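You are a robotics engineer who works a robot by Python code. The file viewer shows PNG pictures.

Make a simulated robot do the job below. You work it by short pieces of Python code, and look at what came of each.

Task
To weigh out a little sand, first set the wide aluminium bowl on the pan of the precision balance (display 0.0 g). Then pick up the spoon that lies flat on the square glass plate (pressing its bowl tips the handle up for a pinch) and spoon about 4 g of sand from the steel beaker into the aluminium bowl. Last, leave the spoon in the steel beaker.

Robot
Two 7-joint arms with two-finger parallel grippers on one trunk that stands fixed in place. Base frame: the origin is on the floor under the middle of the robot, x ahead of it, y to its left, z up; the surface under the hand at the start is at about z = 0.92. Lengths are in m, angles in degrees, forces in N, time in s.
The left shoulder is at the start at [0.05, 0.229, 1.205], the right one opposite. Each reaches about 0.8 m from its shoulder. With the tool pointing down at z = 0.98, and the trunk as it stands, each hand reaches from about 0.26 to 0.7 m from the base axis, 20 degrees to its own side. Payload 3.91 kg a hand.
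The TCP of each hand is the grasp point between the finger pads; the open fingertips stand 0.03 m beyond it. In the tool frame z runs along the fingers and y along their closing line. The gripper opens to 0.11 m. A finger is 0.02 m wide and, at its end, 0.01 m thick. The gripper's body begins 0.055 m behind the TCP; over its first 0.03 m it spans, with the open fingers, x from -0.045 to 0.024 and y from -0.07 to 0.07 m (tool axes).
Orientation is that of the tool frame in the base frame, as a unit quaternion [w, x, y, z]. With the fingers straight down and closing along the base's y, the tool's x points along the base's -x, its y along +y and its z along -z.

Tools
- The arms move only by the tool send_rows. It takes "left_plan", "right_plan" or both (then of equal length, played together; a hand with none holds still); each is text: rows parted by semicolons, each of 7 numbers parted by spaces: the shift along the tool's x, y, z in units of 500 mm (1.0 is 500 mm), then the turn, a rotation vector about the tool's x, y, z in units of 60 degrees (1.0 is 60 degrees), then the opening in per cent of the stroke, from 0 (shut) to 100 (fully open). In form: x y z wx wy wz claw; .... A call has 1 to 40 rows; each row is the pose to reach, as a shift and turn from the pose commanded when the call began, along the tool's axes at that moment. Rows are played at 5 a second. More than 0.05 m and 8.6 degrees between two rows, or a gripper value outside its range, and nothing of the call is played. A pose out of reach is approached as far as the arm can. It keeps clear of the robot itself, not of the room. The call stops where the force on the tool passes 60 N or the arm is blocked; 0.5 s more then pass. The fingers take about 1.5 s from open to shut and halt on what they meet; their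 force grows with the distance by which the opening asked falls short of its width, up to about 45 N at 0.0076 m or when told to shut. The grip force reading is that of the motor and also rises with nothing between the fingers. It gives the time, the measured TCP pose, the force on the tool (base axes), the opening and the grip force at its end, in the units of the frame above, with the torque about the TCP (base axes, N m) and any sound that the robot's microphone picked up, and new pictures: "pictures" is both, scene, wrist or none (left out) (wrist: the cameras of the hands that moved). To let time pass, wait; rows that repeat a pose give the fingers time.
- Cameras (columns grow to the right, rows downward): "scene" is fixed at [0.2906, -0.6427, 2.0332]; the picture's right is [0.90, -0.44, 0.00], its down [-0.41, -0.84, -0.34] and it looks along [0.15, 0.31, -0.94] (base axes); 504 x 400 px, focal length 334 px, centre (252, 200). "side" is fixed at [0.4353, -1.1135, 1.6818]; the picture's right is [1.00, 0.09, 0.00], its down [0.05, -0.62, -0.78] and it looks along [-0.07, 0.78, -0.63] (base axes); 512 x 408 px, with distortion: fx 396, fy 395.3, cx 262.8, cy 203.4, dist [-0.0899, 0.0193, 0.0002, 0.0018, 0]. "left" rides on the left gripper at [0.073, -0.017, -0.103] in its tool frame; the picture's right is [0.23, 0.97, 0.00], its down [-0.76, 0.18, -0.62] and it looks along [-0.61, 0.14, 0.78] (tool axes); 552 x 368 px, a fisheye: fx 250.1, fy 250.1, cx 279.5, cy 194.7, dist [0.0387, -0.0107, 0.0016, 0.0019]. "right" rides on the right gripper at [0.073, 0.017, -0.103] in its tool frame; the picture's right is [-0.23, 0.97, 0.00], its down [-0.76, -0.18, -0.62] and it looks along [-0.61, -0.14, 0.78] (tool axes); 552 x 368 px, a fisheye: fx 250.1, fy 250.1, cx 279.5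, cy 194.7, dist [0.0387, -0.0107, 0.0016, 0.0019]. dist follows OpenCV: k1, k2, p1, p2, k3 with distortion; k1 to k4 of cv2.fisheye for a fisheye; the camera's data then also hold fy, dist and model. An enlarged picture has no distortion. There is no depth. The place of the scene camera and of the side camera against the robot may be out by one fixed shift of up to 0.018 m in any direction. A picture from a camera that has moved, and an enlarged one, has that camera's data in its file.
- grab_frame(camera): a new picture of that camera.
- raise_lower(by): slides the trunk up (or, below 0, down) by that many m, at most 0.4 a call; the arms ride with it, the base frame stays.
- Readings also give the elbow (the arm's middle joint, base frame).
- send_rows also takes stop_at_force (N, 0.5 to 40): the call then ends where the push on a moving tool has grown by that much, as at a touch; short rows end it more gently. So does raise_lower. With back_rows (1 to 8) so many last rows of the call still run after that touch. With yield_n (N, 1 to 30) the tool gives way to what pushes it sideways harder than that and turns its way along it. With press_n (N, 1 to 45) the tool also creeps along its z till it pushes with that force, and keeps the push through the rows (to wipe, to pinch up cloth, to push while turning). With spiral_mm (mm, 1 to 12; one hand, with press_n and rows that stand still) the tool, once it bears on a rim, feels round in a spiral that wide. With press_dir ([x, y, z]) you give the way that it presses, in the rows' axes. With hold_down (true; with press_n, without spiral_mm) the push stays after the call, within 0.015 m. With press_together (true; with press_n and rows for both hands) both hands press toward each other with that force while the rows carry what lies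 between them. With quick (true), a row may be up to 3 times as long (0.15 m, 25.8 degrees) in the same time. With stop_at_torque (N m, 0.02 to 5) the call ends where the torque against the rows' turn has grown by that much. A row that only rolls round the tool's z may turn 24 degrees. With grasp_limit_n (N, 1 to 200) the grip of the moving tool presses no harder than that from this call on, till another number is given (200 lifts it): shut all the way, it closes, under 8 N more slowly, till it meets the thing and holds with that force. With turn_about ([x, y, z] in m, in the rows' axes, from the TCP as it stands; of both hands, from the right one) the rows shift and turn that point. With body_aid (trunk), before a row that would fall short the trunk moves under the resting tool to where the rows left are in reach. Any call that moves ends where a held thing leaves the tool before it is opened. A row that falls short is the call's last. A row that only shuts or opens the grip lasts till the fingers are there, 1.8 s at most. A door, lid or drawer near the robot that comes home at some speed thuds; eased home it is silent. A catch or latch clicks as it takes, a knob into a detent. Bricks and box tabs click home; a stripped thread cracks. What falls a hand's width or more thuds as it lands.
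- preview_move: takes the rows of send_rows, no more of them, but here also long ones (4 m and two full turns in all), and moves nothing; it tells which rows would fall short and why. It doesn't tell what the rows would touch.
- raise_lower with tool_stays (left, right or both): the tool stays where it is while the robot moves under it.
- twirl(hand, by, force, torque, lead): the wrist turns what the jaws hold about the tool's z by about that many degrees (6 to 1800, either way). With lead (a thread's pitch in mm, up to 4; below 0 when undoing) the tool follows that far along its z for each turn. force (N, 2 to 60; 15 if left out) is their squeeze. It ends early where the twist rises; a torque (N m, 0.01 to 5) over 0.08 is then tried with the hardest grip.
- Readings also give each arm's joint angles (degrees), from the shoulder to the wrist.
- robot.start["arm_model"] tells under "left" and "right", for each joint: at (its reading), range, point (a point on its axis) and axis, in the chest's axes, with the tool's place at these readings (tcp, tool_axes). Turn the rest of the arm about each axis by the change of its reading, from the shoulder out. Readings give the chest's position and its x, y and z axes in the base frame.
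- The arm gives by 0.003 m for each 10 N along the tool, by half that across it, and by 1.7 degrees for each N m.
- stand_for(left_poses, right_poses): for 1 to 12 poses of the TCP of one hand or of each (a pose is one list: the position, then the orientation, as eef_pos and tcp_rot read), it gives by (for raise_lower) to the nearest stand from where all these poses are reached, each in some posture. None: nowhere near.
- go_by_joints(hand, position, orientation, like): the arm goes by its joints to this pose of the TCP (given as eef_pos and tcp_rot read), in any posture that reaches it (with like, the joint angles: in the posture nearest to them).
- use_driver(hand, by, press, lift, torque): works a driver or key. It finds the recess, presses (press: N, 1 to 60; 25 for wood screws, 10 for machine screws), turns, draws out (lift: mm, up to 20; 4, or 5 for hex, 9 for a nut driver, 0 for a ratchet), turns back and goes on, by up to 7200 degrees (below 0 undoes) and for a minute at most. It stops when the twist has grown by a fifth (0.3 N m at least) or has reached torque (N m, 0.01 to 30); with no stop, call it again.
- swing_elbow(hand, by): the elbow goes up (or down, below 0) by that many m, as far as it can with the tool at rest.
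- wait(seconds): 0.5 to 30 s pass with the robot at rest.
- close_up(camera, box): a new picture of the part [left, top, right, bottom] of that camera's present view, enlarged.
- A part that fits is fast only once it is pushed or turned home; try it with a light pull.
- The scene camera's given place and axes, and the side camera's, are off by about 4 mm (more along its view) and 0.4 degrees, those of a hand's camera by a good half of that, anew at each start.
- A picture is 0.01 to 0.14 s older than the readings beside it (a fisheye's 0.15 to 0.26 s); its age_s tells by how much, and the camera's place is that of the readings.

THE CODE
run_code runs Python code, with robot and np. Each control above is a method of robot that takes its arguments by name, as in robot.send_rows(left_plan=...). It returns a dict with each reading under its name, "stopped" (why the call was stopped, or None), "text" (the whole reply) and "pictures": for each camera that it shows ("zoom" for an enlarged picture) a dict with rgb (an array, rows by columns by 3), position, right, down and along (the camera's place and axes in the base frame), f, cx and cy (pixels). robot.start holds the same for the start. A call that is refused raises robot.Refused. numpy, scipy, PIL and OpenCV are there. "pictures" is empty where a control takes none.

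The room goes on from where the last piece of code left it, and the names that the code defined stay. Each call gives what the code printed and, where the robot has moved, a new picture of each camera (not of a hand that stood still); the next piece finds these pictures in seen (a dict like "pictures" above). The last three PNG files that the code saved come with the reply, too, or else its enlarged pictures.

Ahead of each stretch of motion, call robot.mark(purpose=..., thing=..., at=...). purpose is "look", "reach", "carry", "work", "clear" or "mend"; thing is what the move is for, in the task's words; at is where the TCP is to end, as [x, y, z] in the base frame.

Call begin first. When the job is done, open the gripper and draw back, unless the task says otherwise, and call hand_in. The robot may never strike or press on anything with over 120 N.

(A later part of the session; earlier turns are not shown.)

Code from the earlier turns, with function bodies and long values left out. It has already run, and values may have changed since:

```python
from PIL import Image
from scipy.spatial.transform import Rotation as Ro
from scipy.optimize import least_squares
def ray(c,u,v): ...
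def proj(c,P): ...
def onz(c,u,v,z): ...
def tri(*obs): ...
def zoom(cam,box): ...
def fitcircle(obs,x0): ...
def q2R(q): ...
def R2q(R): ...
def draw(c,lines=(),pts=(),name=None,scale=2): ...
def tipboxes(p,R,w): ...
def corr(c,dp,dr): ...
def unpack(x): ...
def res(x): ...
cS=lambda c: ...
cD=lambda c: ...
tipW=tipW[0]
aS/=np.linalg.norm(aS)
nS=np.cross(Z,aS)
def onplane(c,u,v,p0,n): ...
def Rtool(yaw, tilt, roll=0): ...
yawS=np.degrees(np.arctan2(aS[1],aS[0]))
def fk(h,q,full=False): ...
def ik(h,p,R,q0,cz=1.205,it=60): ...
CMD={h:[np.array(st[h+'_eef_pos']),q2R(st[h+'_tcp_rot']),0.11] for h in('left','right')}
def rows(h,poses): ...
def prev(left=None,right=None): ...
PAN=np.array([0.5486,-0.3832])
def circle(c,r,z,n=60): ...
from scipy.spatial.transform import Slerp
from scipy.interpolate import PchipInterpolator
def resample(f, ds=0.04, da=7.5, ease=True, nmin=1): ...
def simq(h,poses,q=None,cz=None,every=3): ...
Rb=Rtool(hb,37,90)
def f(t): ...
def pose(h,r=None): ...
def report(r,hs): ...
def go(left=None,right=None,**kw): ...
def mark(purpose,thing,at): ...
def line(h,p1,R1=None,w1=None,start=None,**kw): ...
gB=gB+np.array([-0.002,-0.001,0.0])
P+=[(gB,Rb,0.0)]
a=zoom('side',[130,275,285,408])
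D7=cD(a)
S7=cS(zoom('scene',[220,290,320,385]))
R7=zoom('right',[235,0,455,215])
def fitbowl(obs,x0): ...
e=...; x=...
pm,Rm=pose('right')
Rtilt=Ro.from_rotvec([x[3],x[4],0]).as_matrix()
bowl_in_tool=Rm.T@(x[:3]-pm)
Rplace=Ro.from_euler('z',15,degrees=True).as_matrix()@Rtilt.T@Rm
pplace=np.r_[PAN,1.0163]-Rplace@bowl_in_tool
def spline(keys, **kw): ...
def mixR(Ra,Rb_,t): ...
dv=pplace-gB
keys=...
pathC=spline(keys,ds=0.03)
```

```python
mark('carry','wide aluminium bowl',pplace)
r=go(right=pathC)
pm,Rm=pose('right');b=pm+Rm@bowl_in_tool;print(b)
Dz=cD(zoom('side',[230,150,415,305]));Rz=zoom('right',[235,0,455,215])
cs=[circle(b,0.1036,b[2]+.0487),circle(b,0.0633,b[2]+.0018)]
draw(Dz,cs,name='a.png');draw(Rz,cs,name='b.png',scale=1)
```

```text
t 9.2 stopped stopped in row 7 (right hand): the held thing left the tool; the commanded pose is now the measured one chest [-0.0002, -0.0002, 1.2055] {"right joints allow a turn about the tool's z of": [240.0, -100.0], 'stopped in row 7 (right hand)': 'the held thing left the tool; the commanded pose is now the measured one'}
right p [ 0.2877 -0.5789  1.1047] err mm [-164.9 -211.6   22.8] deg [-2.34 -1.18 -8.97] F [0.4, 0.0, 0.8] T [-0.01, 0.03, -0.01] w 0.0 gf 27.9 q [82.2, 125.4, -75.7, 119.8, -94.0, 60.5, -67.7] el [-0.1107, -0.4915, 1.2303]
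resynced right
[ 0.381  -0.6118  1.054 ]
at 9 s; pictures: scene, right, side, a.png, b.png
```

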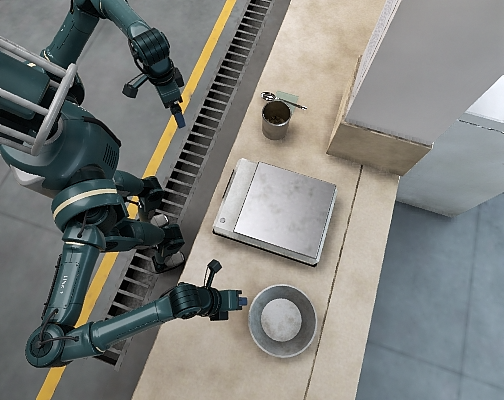

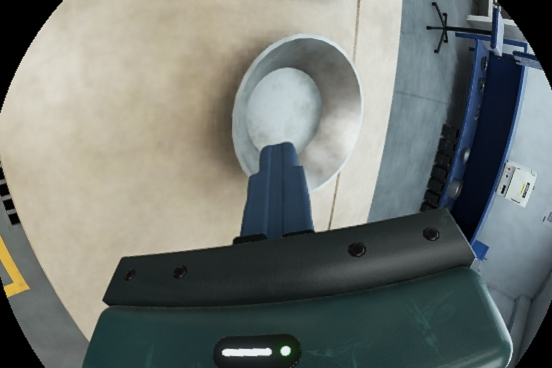

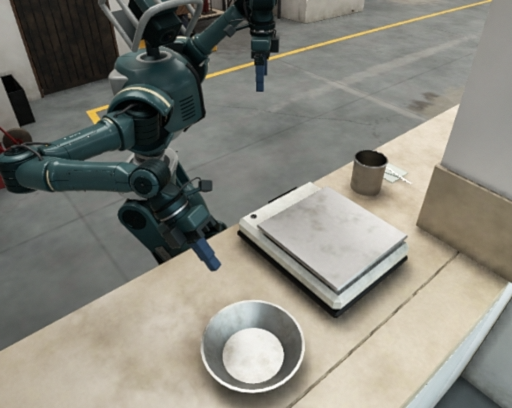

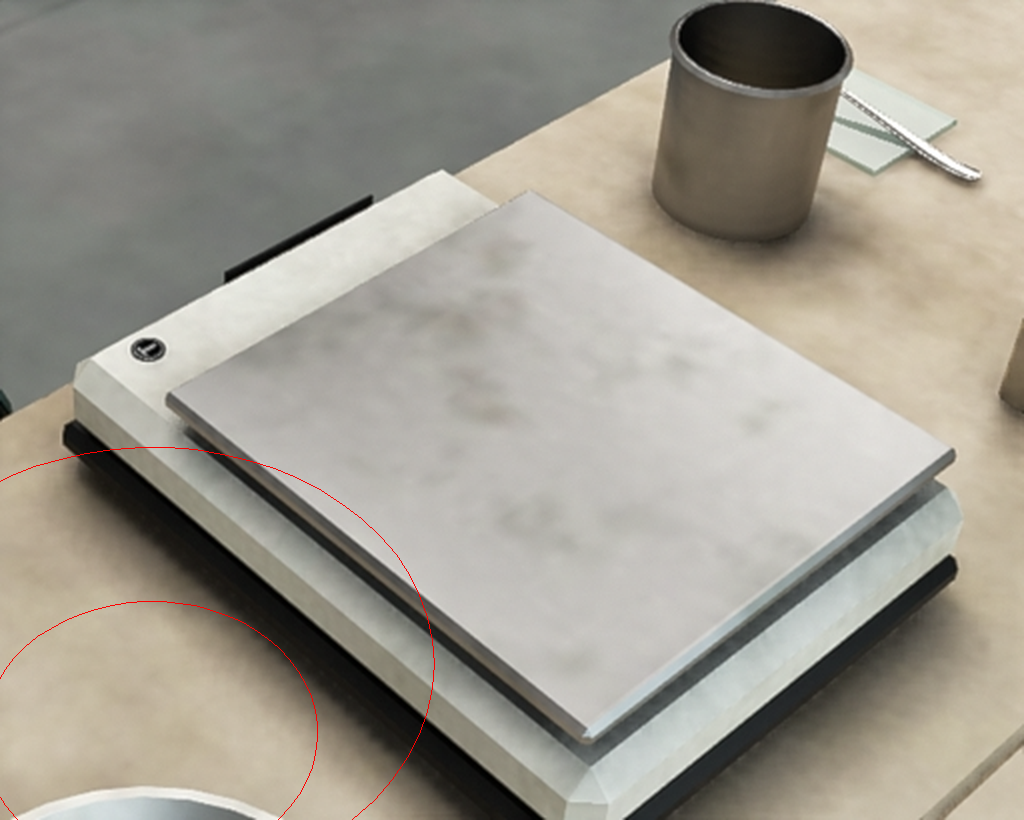

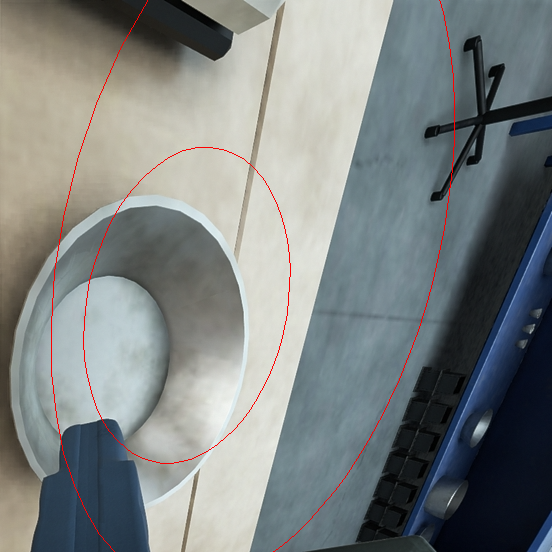

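```python
print(r['text'])
S8=cS(zoom('scene',[233,272,333,367]));D8=cD(zoom('side',[185,285,320,408]));R8=zoom('right',[220,25,375,200])
draw(S8,name='a.png');draw(D8,name='b.png');draw(R8,name='c.png')
```

```text
t: 9.2
left_eef_pos: [0.347, -0.0556, 1.2833]
left_tcp_rot: [0.0, 0.0, 1.0, 0.0]
left_force: [-0.9, -0.2, -0.8]
left_ft_torque: [0.03, 0.02, -0.02]
left_width: 0.1102
left_grip_force: 0.1
left_joint angles: [130.4, 4.1, -88.0, 80.5, -50.5, 100.3, -99.2]
left_elbow: [0.2867, 0.2317, 1.4068]
right_eef_pos: [0.2877, -0.5789, 1.1047]
right_tcp_rot: [0.253, 0.799, 0.516, 0.175]
right_force: [0.4, 0.0, 0.8]
right_ft_torque: [-0.01, 0.03, -0.01]
right_width: 0.0
right_grip_force: 27.9
right_joint angles: [82.2, 125.4, -75.7, 119.8, -94.0, 60.5, -67.7]
right_elbow: [-0.1107, -0.4915, 1.2303]
right joints allow a turn about the tool's z of: [240.0, -100.0]
trunk travel left (down, up): [-0.425, 0.078]
chest position: [-0.0002, -0.0002, 1.2055]
chest axes: [[1.0, -0.0001, -0.0001], [0.0001, 1.0, 0.0], [0.0001, 0.0, 1.0]]
stopped in row 7 (right hand): the held thing left the tool; the commanded pose is now the measured one
at 9 s; pictures: a.png, b.png, c.png
```

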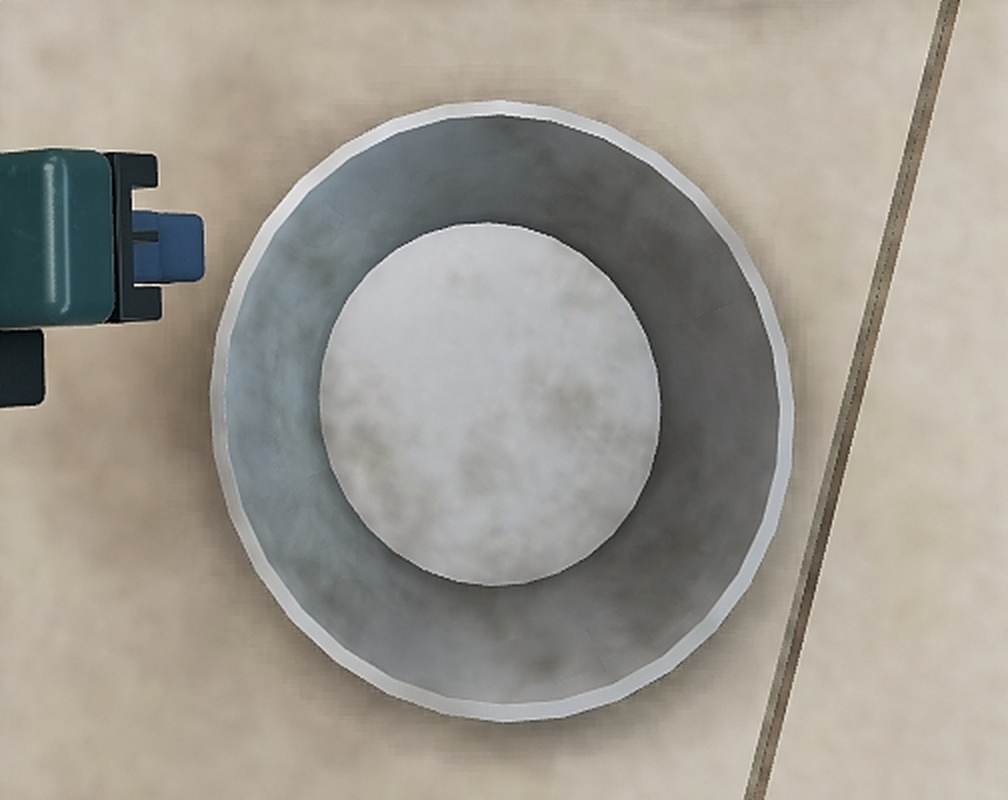

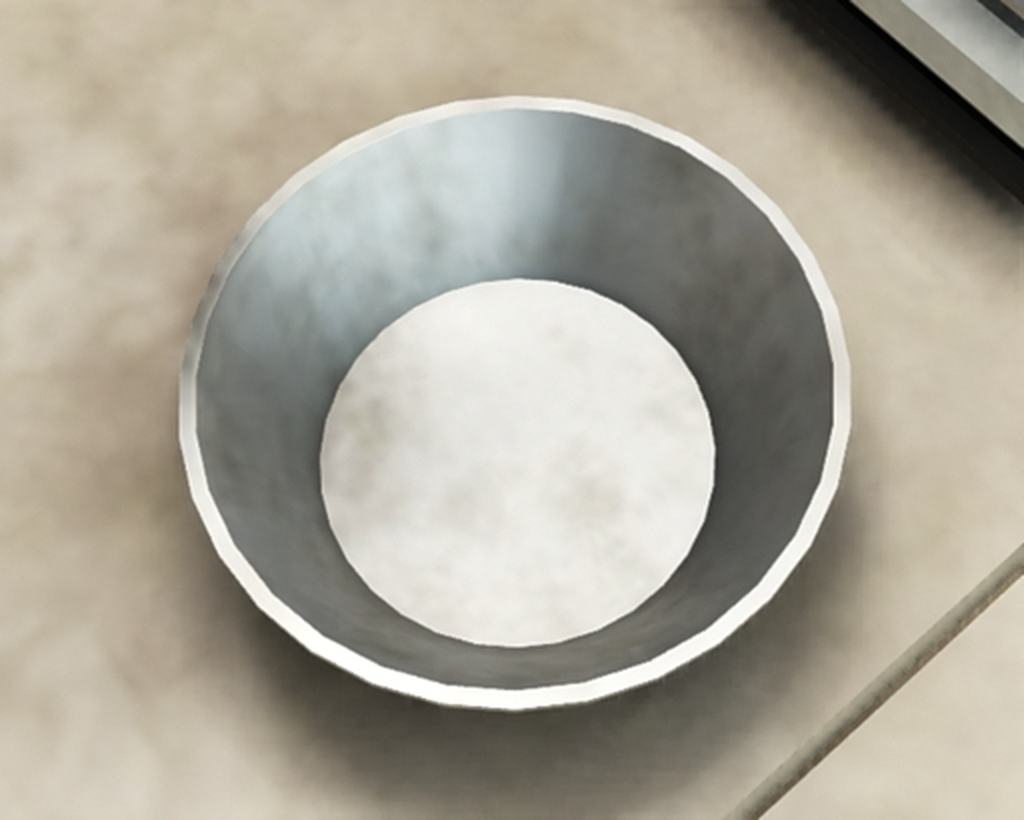

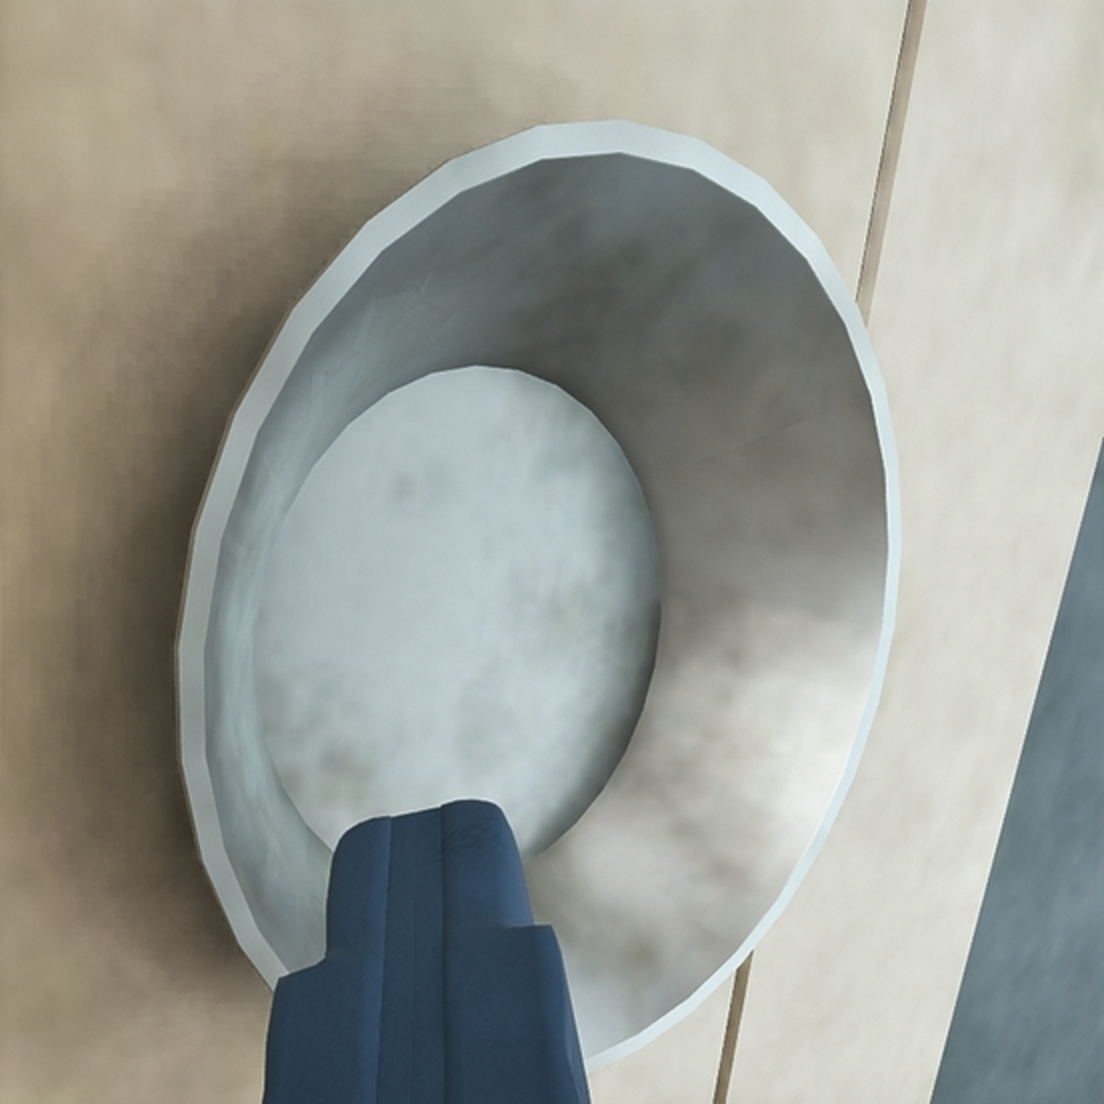

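```python
x,e=fitbowl([(S8,.0487,.1036,[(500,100),(794,415),(510,722),(210,405),(297,185),(712,195),(715,630),(296,630)]),(S8,.0018,.0633,[(488,222),(320,402),(661,405),(495,586)]),
(D8,.0487,.1036,[(520,96),(851,395),(515,709),(179,405),(290,178),(760,190),(270,615),(765,610)]),(D8,.0018,.0633,[(520,279),(320,462),(515,647),(715,455)]),
(R8,.0487,.1036,[(620,121),(370,220),(180,650),(205,860),(900,520),(790,905),(820,235)]),(R8,.0018,.0633,[(478,365),(661,595),(253,660)])],[.39,-.68,.92,0,0])
print(x[:3],np.degrees(x[3:]),e)
BW2=x[:2]+Ro.from_rotvec([x[3],x[4],0]).as_matrix()[:2,2]*0.04
hb=-35.5;ub=np.array([np.cos(np.radians(hb)),np.sin(np.radians(hb)),0])
Rb=Rtool(hb,35,90)
rimP=np.r_[BW2,0.9695]-ub*0.099
gB=rimP+Rb[:,2]*0.007
print('lowest finger corner',min(p[2] for b in tipboxes(gB,Rb,0.024) for p in b))
pre=gB-Rb[:,2]*0.065
p0,R0,_=CMD['right']
P=spline([(p0,R0,0.028),((p0+pre)/2-ub*0.004,mixR(R0,Rb,.6),0.028),(pre,Rb,0.028)],ds=0.022)
P+=line('right',gB,Rb,0.028,start=(pre,Rb,0.028),ds=0.018)
P=[(p,R,0.026) for p,R,w in P]
assert e<0.004 and abs(x[2]-0.921)<0.004
mark('mend','wide aluminium bowl',gB)
r=go(right=P+[(gB,Rb,0.0)],grasp_limit_n=200)
R9=zoom('right',[215,0,475,250]);D9=cD(zoom('side',[165,265,320,408]))
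draw(R9,name='a.png');draw(D9,name='b.png')
```

```text
[ 0.3854 -0.6764  0.922 ] [ 0.4183 -0.9955] 0.00542224703871091
lowest finger corner 0.9265726927615843
Traceback (most recent call last):
  File "code17", line 16, in <module>
    assert e<0.004 and abs(x[2]-0.921)<0.004
           ^^^^^^^^^^^^^^^^^^^^^^^^^^^^^^^^^
AssertionError
at 9 s; pictures: none, as the robot has not moved
```

```python
h2=lambda L:[(u/2,v/2) for u,v in L]
oS=h2([(500,100),(794,415),(510,722),(210,405),(297,185),(712,195),(715,630),(296,630)]);oD=h2([(520,96),(851,395),(515,709),(179,405),(290,178),(760,190),(270,615),(765,610)]);oR=h2([(620,121),(537,126),(450,161),(370,220),(298,304),(238,409),(197,527),(180,650),(184,765),(205,860),(900,520),(790,905),(820,235),(700,139),(768,181)])
iS=h2([(488,222),(320,402),(661,405),(495,586)]);iD=h2([(520,279),(320,462),(515,647),(715,455)]);iR=h2([(478,365),(661,595),(253,660),(385,388),(595,415),(640,720),(565,835),(305,475),(290,805)])
for nm,a,b,c,x0 in[('rim',oS,oD,oR,[.39,-.68,.97,.1]),('bot',iS,iD,iR,[.39,-.68,.92,.06])]:
    print(nm,'SD',fitcircle([(S8,a),(D8,b)],x0));print(nm,'SDR',fitcircle([(S8,a),(D8,b),(R8,c)],x0));print(nm,'DR',fitcircle([(D8,b),(R8,c)],x0))
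V=np.array([onz(R8,u,v,0.9697) for u,v in oR]);d=V[:,:2]-x[:2];print(np.hypot(*d.T),np.degrees(np.arctan2(-d[:,1],-d[:,0])))
pm,Rm=pose('right')
draw(R8,[circle(x,0.1036,0.9697),circle(x,0.0633,0.9228)]+tipboxes(pm,Rm,0),name='a.png')
Dq=cD(zoom('side',[170,220,240,280]));draw(Dq,tipboxes(pm,Rm,0),name='b.png',scale=1);draw(S8,tipboxes(pm,Rm,0)+[circle(x,0.1036,0.9697),circle(x,0.0633,0.9228)],name='c.png')
```

```text
rim SD (array([ 0.3838, -0.6774,  0.9696,  0.1039]), np.float64(0.0017156037847720906))
rim SDR (array([ 0.3863, -0.6757,  0.9703,  0.105 ]), np.float64(0.0046414207487626424))
rim DR (array([ 0.3878, -0.6753,  0.9698,  0.1051]), np.float64(0.005789381874459834))
bot SD (array([ 0.3837, -0.6773,  0.9228,  0.0634]), np.float64(0.0005403370278286579))
bot SDR (array([ 0.3867, -0.6752,  0.922 ,  0.0644]), np.float64(0.004263261647017708))
bot DR (array([ 0.388 , -0.6747,  0.9217,  0.0645]), np.float64(0.005048631951264079))
[0.1095 0.1092 0.1084 0.1076 0.1066 0.1058 0.1049 0.1035 0.1025 0.1016 0.1075 0.1034 0.1109 0.1102 0.1106] [-129.9076 -119.279  -108.3863  -97.9092  -87.1663  -75.96    -64.5143  -52.7671  -40.9993  -29.9767  158.0929   99.6383 -162.4706 -141.0729 -152.1377]
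at 9 s; pictures: a.png, b.png, c.png
```

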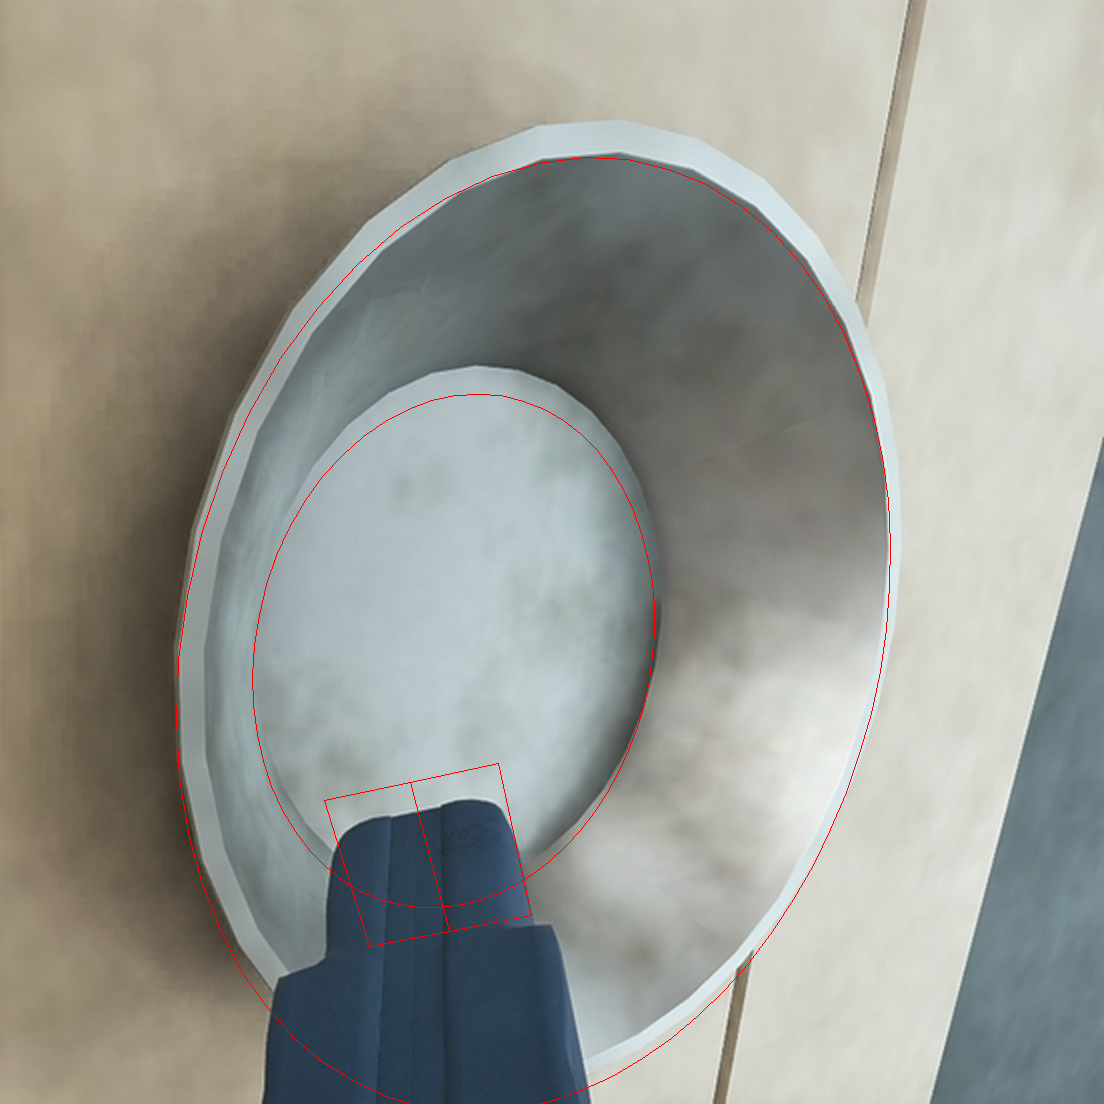

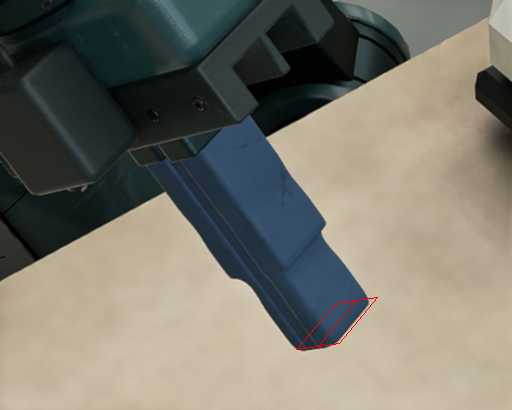

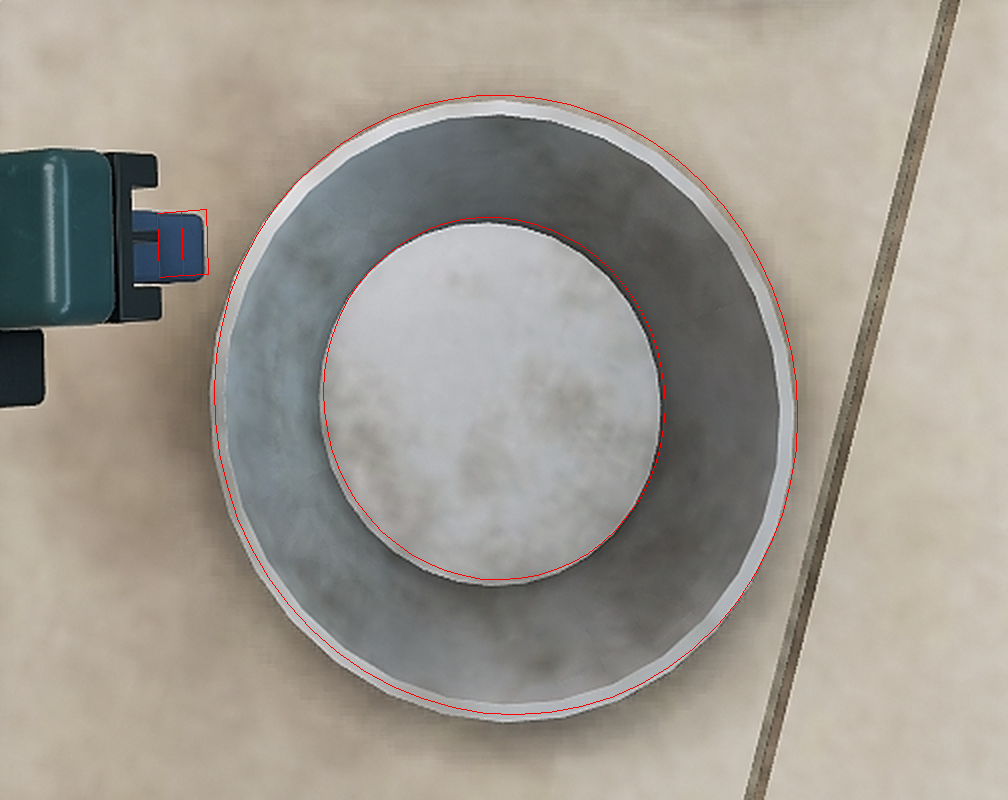

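```python
BW2=np.array([0.3843,-0.677])
rimP=np.r_[BW2,0.9695]-ub*0.099
gB=rimP+Rb[:,2]*0.007
pre=gB-Rb[:,2]*0.065
p0,R0,_=CMD['right']
P=spline([(p0,R0,0.028),((p0+pre)/2-ub*0.004,mixR(R0,Rb,.6),0.028),(pre,Rb,0.028)],ds=0.022)
P+=line('right',gB,Rb,0.028,start=(pre,Rb,0.028),ds=0.018)
P=[(p,R,0.026) for p,R,w in P]
mark('mend','wide aluminium bowl',gB)
r=go(right=P+[(gB,Rb,0.0)]*2,grasp_limit_n=200)
R9=zoom('right',[215,0,475,250]);D9=cD(zoom('side',[165,265,320,408]));S9=cS(zoom('scene',[233,272,333,367]))
cs=[circle(BW2,0.1036,0.9697),circle(BW2,0.0633,0.9228)]
draw(R9,cs,name='a.png');draw(D9,cs,name='b.png');draw(S9,cs,name='c.png')
```

```text
t 12.9 stopped None chest [-0.0003, 0.0001, 1.2054] {'left_mean force': [0.04, -0.02, 0.21], 'right_mean force': [0.55, -0.5, 2.3], "right joints allow a turn about the tool's z of": [260.0, -200.0]}
right p [ 0.308  -0.6227  0.9648] err mm [ 1.  -0.9  1. ] deg [-0.11 -0.09  0.45] F [1.2, 0.3, 2.7] T [-0.09, 0.04, 0.05] w 0.0023 gf 44.7 q [78.5, 114.8, -99.2, 110.4, -118.6, 41.7, -43.8] el [-0.0579, -0.5201, 1.2232]
at 13 s; pictures: scene, right, side, a.png, b.png, c.png
```

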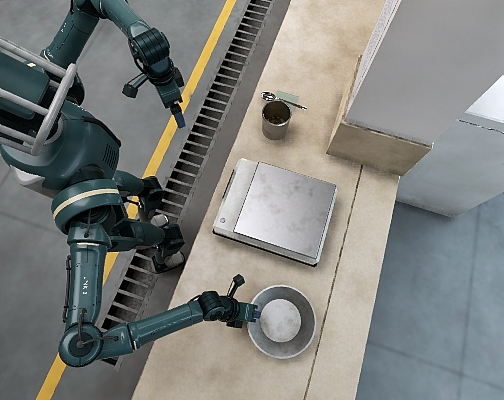

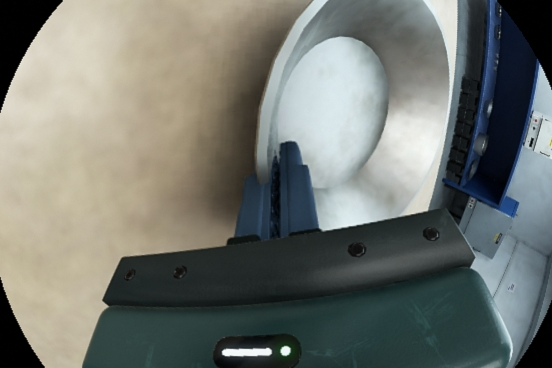

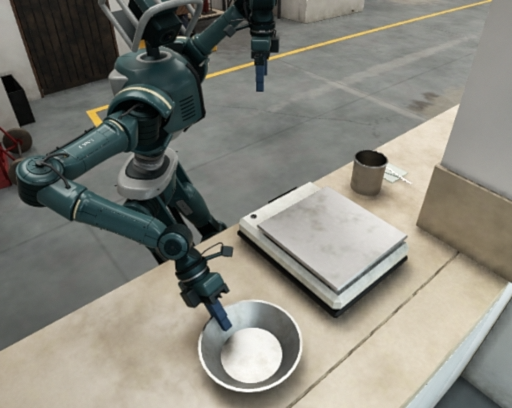

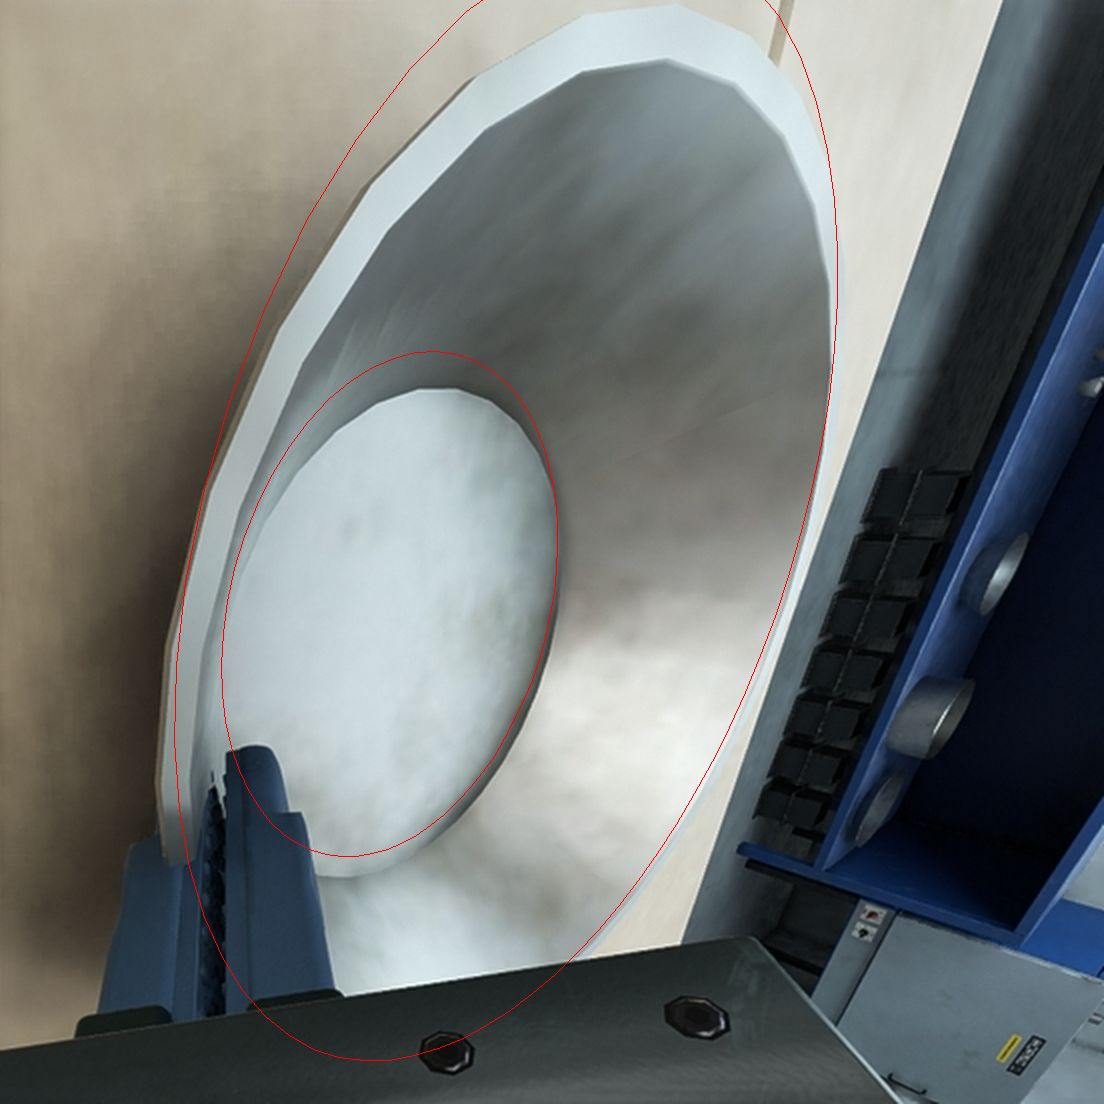

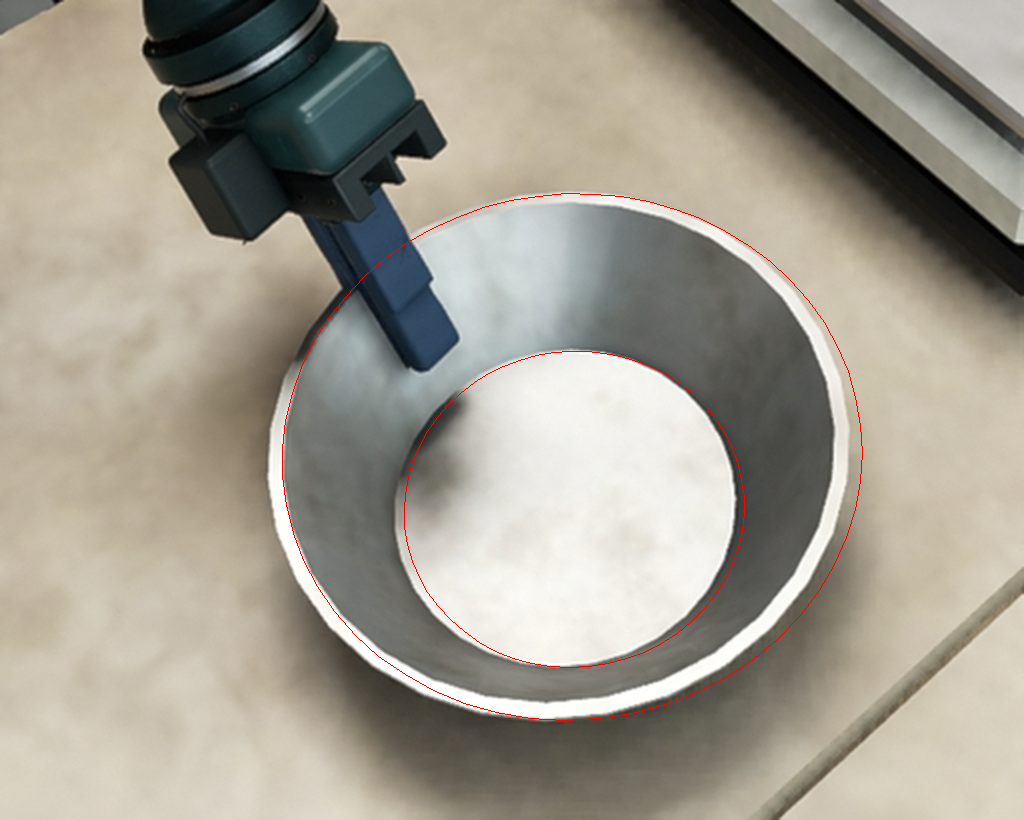

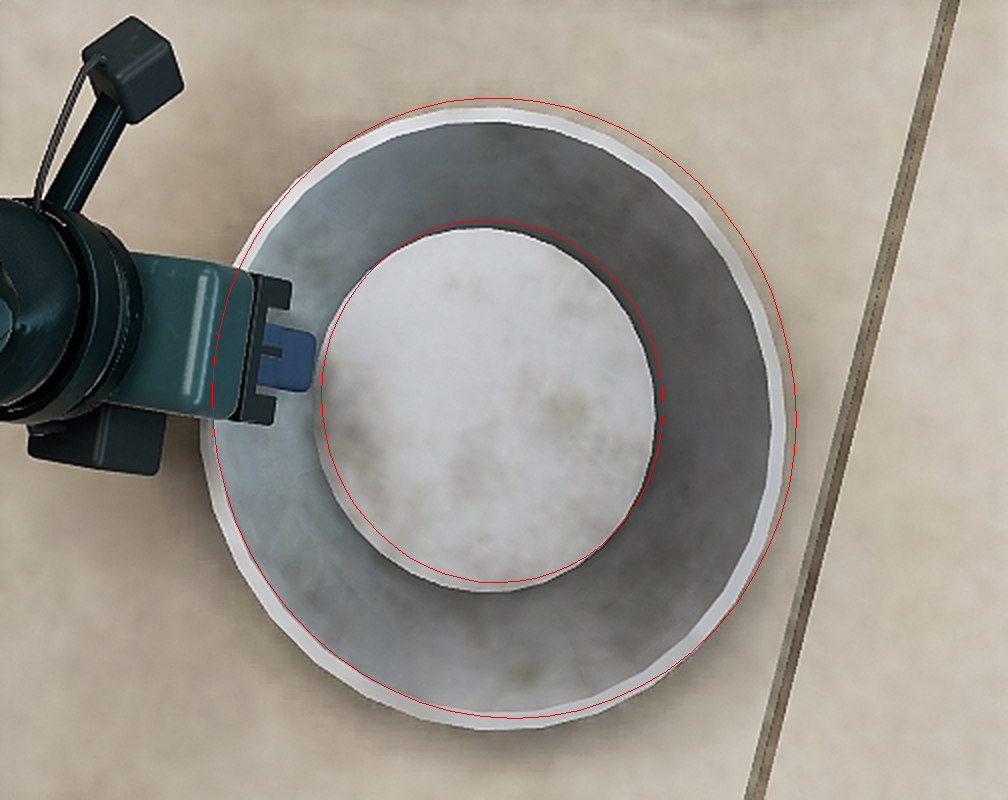

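```python
x,e=fitbowl([(S9,.0487,.1036,[(487,107),(786,425),(500,730),(202,425),(700,205),(705,642),(290,640)]),(S9,.0018,.0633,[(482,228),(313,410),(655,412),(490,593)]),
(D9,.0487,.1036,[(565,192),(849,445),(550,720),(268,465),(790,278),(350,645),(770,632)]),(D9,.0018,.0633,[(570,351),(395,510),(560,668),(735,508)]),
(R9,.0487,.1036,[(678,5),(475,78),(278,335),(171,650),(162,840),(843,280),(760,700),(610,945)]),(R9,.0018,.0633,[(440,388),(559,560),(335,877),(300,468)])],[.39,-.68,.92,0,0])
print(x[:3],np.degrees(x[3:]),e)
pm,Rm=pose('right')
Rtilt=Ro.from_rotvec([x[3],x[4],0]).as_matrix()
bowl_in_tool=Rm.T@(x[:3]-pm)
Rplace=Ro.from_euler('z',20,degrees=True).as_matrix()@Rtilt.T@Rm
pplace=np.r_[PAN,1.0163]-Rplace@bowl_in_tool
mark('carry','wide aluminium bowl',pplace)
r=go(right=[(gB+[0,0,z],Rb,0) for z in(.003,.008,.015,.022,.027,.03)])
R10=zoom('right',[215,0,475,250])
Image.fromarray(np.hstack([R9['rgb'],R10['rgb']])).save('a.png')
```

```text
[ 0.3795 -0.6791  0.9241] [-0.6281 -0.5055] 0.003505744182000426
t 14.4 stopped None chest [0.0, 0.0, 1.2027] {"right joints allow a turn about the tool's z of": [250.0, -130.0]}
right p [ 0.3066 -0.6232  0.993 ] err mm [-0.4 -1.4 -0.8] deg [ 0.3  -0.08  0.28] F [-0.1, -0.2, -0.5] T [0.08, 0.11, -0.03] w 0.0023 gf 44.8 q [79.0, 116.7, -93.6, 111.5, -113.1, 46.8, -48.6] el [-0.0675, -0.5171, 1.2248]
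at 14 s; pictures: scene, right, side, a.png
```

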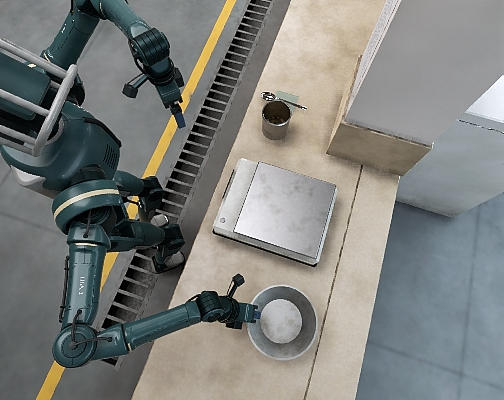

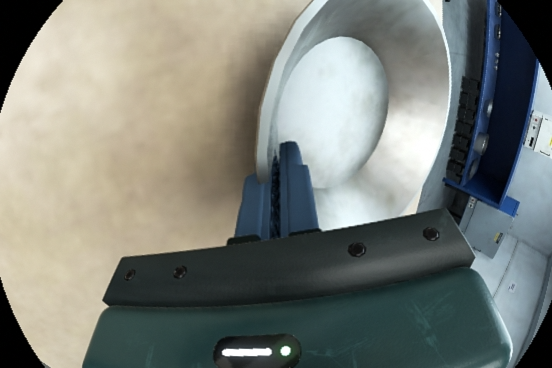

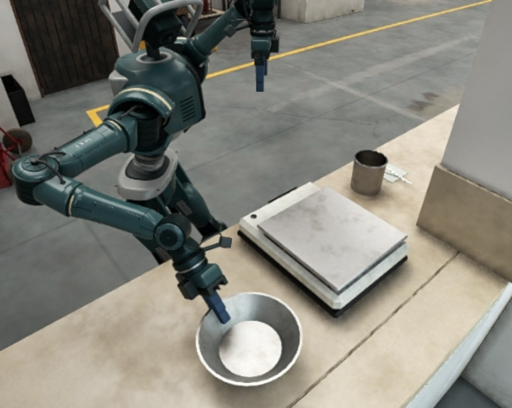

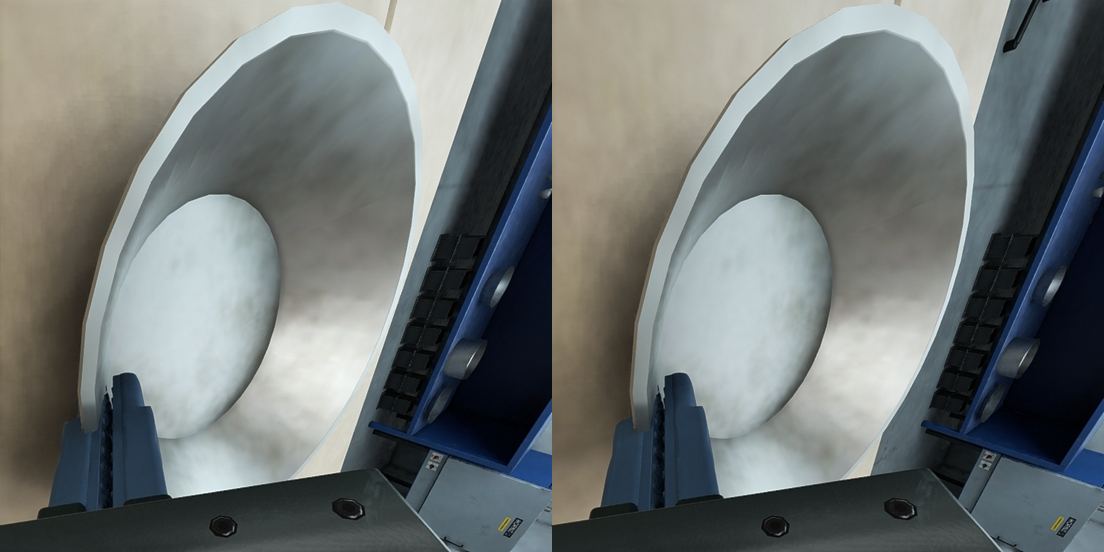

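```python
p0,R0,_=CMD['right']
dv=pplace-p0;dv[2]=0
zt=pplace[2]+0.03
def atz(p,z): return np.array([p[0],p[1],z])
keys=[(p0,R0,0),(atz(p0+dv*0.04,p0[2]+.05),mixR(R0,Rplace,.1),0),(atz(p0+dv*0.22,zt),mixR(R0,Rplace,.35),0),(atz(pplace-dv*0.15,zt),mixR(R0,Rplace,.9),0),(pplace+[0,0,.012],Rplace,0)]
pathC=spline(keys,ds=0.022)
print(len(pathC),prev(right=pathC))
r=go(right=pathC)
assert not r['stopped'] and r['right_width']>0.0015
r=go(right=[(pplace+[0,0,z],Rplace,0) for z in np.arange(0.010,-0.0021,-0.002)],stop_at_force=2.5)
Lz=zoom('left',[145,60,215,130]);Dz=zoom('side',[230,150,415,305])
```

```text
19 every row is in reach
t 18.7 stopped None chest [0.001, -0.0003, 1.2044] {"right joints allow a turn about the tool's z of": [200.0, -140.0]}
right p [ 0.4614 -0.3547  1.0681] err mm [-1.2  0.3 -2.1] deg [-0.21 -0.26  0.18] F [0.3, 0.4, -1.9] T [0.06, 0.13, 0.02] w 0.0023 gf 44.7 q [80.6, 77.7, -75.3, 123.8, -118.9, 78.7, -27.6] el [0.1341, -0.5289, 1.1936]
t 20.4 stopped stopped in row 6 (right hand): the force on the tool changed by as much as was asked; the commanded pose now lies on the row's line, as far along as the tool got chest [0.0009, -0.0, 1.2044] {"right joints allow a turn about the tool's z of": [200.0, -140.0], 'stopped in row 6 (right hand)': "the force on the tool changed by as much as was asked; the commanded pose now lies on the row's line, as far along as the tool got"}
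right p [ 0.4618 -0.3568  1.0628] err mm [-0.8 -1.8  6.6] deg [-0.19 -0.29  0.09] F [-0.3, 0.0, -0.1] T [-0.04, 0.1, 0.0] w 0.0023 gf 45.0 q [79.6, 77.7, -75.7, 123.6, -120.0, 77.8, -27.3] el [0.138, -0.5287, 1.1933]
resynced right
at 20 s; pictures: scene, right, side, 085_zoom.png, 086_zoom.png
```

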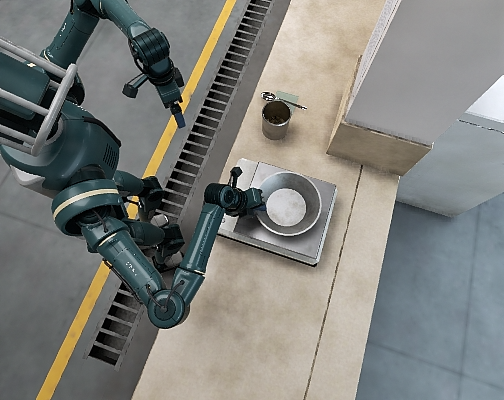

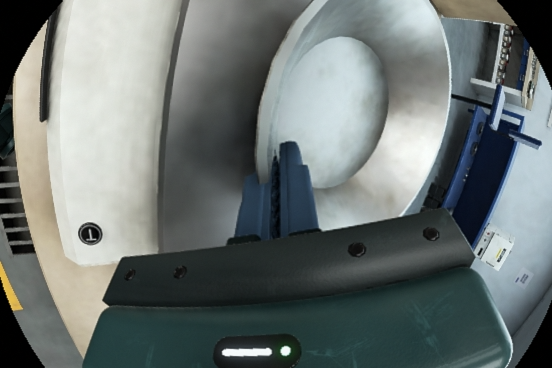

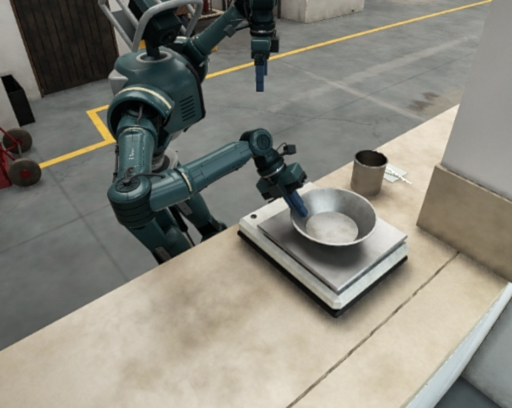

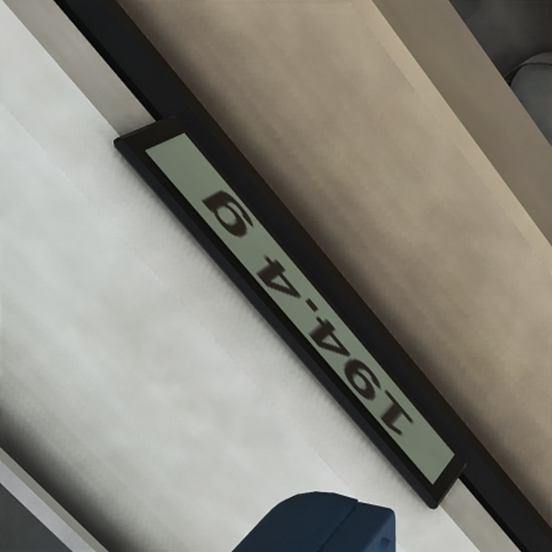

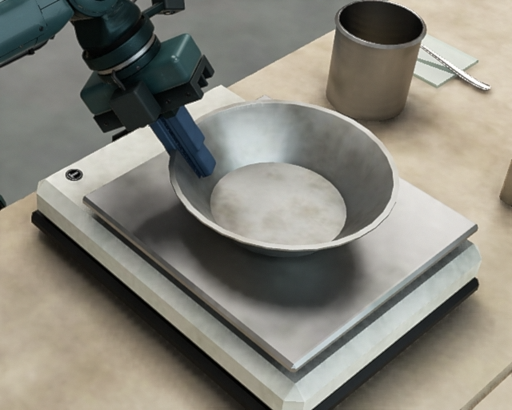

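```python
p0,R0,_=CMD['right']
pend=p0-R0[:,2]*0.15
mark('clear','wide aluminium bowl',pend)
P=[(p0,R0,0.024)]+[(p0-R0[:,2]*d,R0,0.024) for d in(0.006,0.018,0.036,0.06,0.09,0.12,0.142,0.15)]
r=go(right=P)
Lz=zoom('left',[145,60,215,130]);Sz=cS(zoom('scene',[225,145,355,270]))
draw(Sz,[circle(PAN,.1036,1.065)],name='b.png',scale=1);draw(Lz,name='a.png',scale=1)
thL=58
RL=Rtool(yawS,thL,180)
def SP(s,z,lat=0): return atz(tipW+aS*s+nS*lat,z)
corner=SP(0.0885,0.929)
gL=corner+RL[:,0]*0.01-RL[:,2]*0.03
preL=gL-RL[:,2]*0.02+[0,0,0.03]
print(gL,preL)
pl0,Rl0,_=CMD['left']
up=np.array([0,0,0.07])
def fL(t):
    c=np.array([0.55,0.14,1.22])
    return((1-t)**2*pl0+2*t*(1-t)*c+t*t*(preL+up),Rtool(yawS,thL*t,yawS+(-180-yawS)*t),0.11+(0.03-0.11)*t)
pathL=resample(fL,ds=0.04)
print(len(pathL));q=simq('left',pathL+[(gL+up,RL,.03)])
print(prev(left=pathL+[(gL+up,RL,.03)]))
```

```text
t 23.1 stopped None chest [0.0009, -0.0001, 1.2044] {"right joints allow a turn about the tool's z of": [190.0, -140.0]}
right p [ 0.3812 -0.3328  1.1855] err mm [ 1.9  2.1 -0.6] deg [ 0.2   0.15 -0.02] F [-0.4, -0.8, -0.8] T [-0.01, -0.05, -0.02] w 0.0244 gf 0.1 q [93.9, 79.9, -60.9, 133.7, -98.8, 99.8, -25.7] el [0.1223, -0.5274, 1.2204]
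[0.7504 0.0477 0.9534] [0.7382 0.0594 0.994 ]
22
0 [ 0.355 -0.048  1.281] [130.   6. -89.  82. -51.  99. -97.] 0.0002 [0.29 0.24 1.41]
3 [ 0.41  -0.001  1.261] [129.  16. -94.  88. -57.  90. -86.] 0.0 [0.29 0.3  1.39]
6 [0.469 0.038 1.236] [ 126.   24. -100.   90.  -63.   80.  -74.] 0.0 [0.29 0.34 1.37]
9 [0.527 0.065 1.207] [ 122.   29. -104.   89.  -69.   68.  -61.] 0.0 [0.29 0.36 1.35]
12 [0.585 0.08  1.174] [ 116.   31. -106.   84.  -72.   56.  -47.] 0.0 [0.3  0.37 1.32]
15 [0.641 0.083 1.137] [ 108.   29. -107.   76.  -72.   43.  -35.] 0.0 [0.32 0.37 1.29]
18 [0.697 0.074 1.097] [  98.   24. -104.   62.  -68.   33.  -28.] 0.0 [0.34 0.34 1.24]
21 [0.738 0.059 1.064] [ 89.  17. -97.  46. -60.  29. -31.] 0.0 [0.35 0.3  1.2 ]
22 [0.75  0.048 1.023] [ 83.  10. -92.  35. -57.  30. -40.] 0.0 [0.36 0.27 1.17]
every row is in reach
at 23 s; pictures: scene, right, side, b.png, a.png
```

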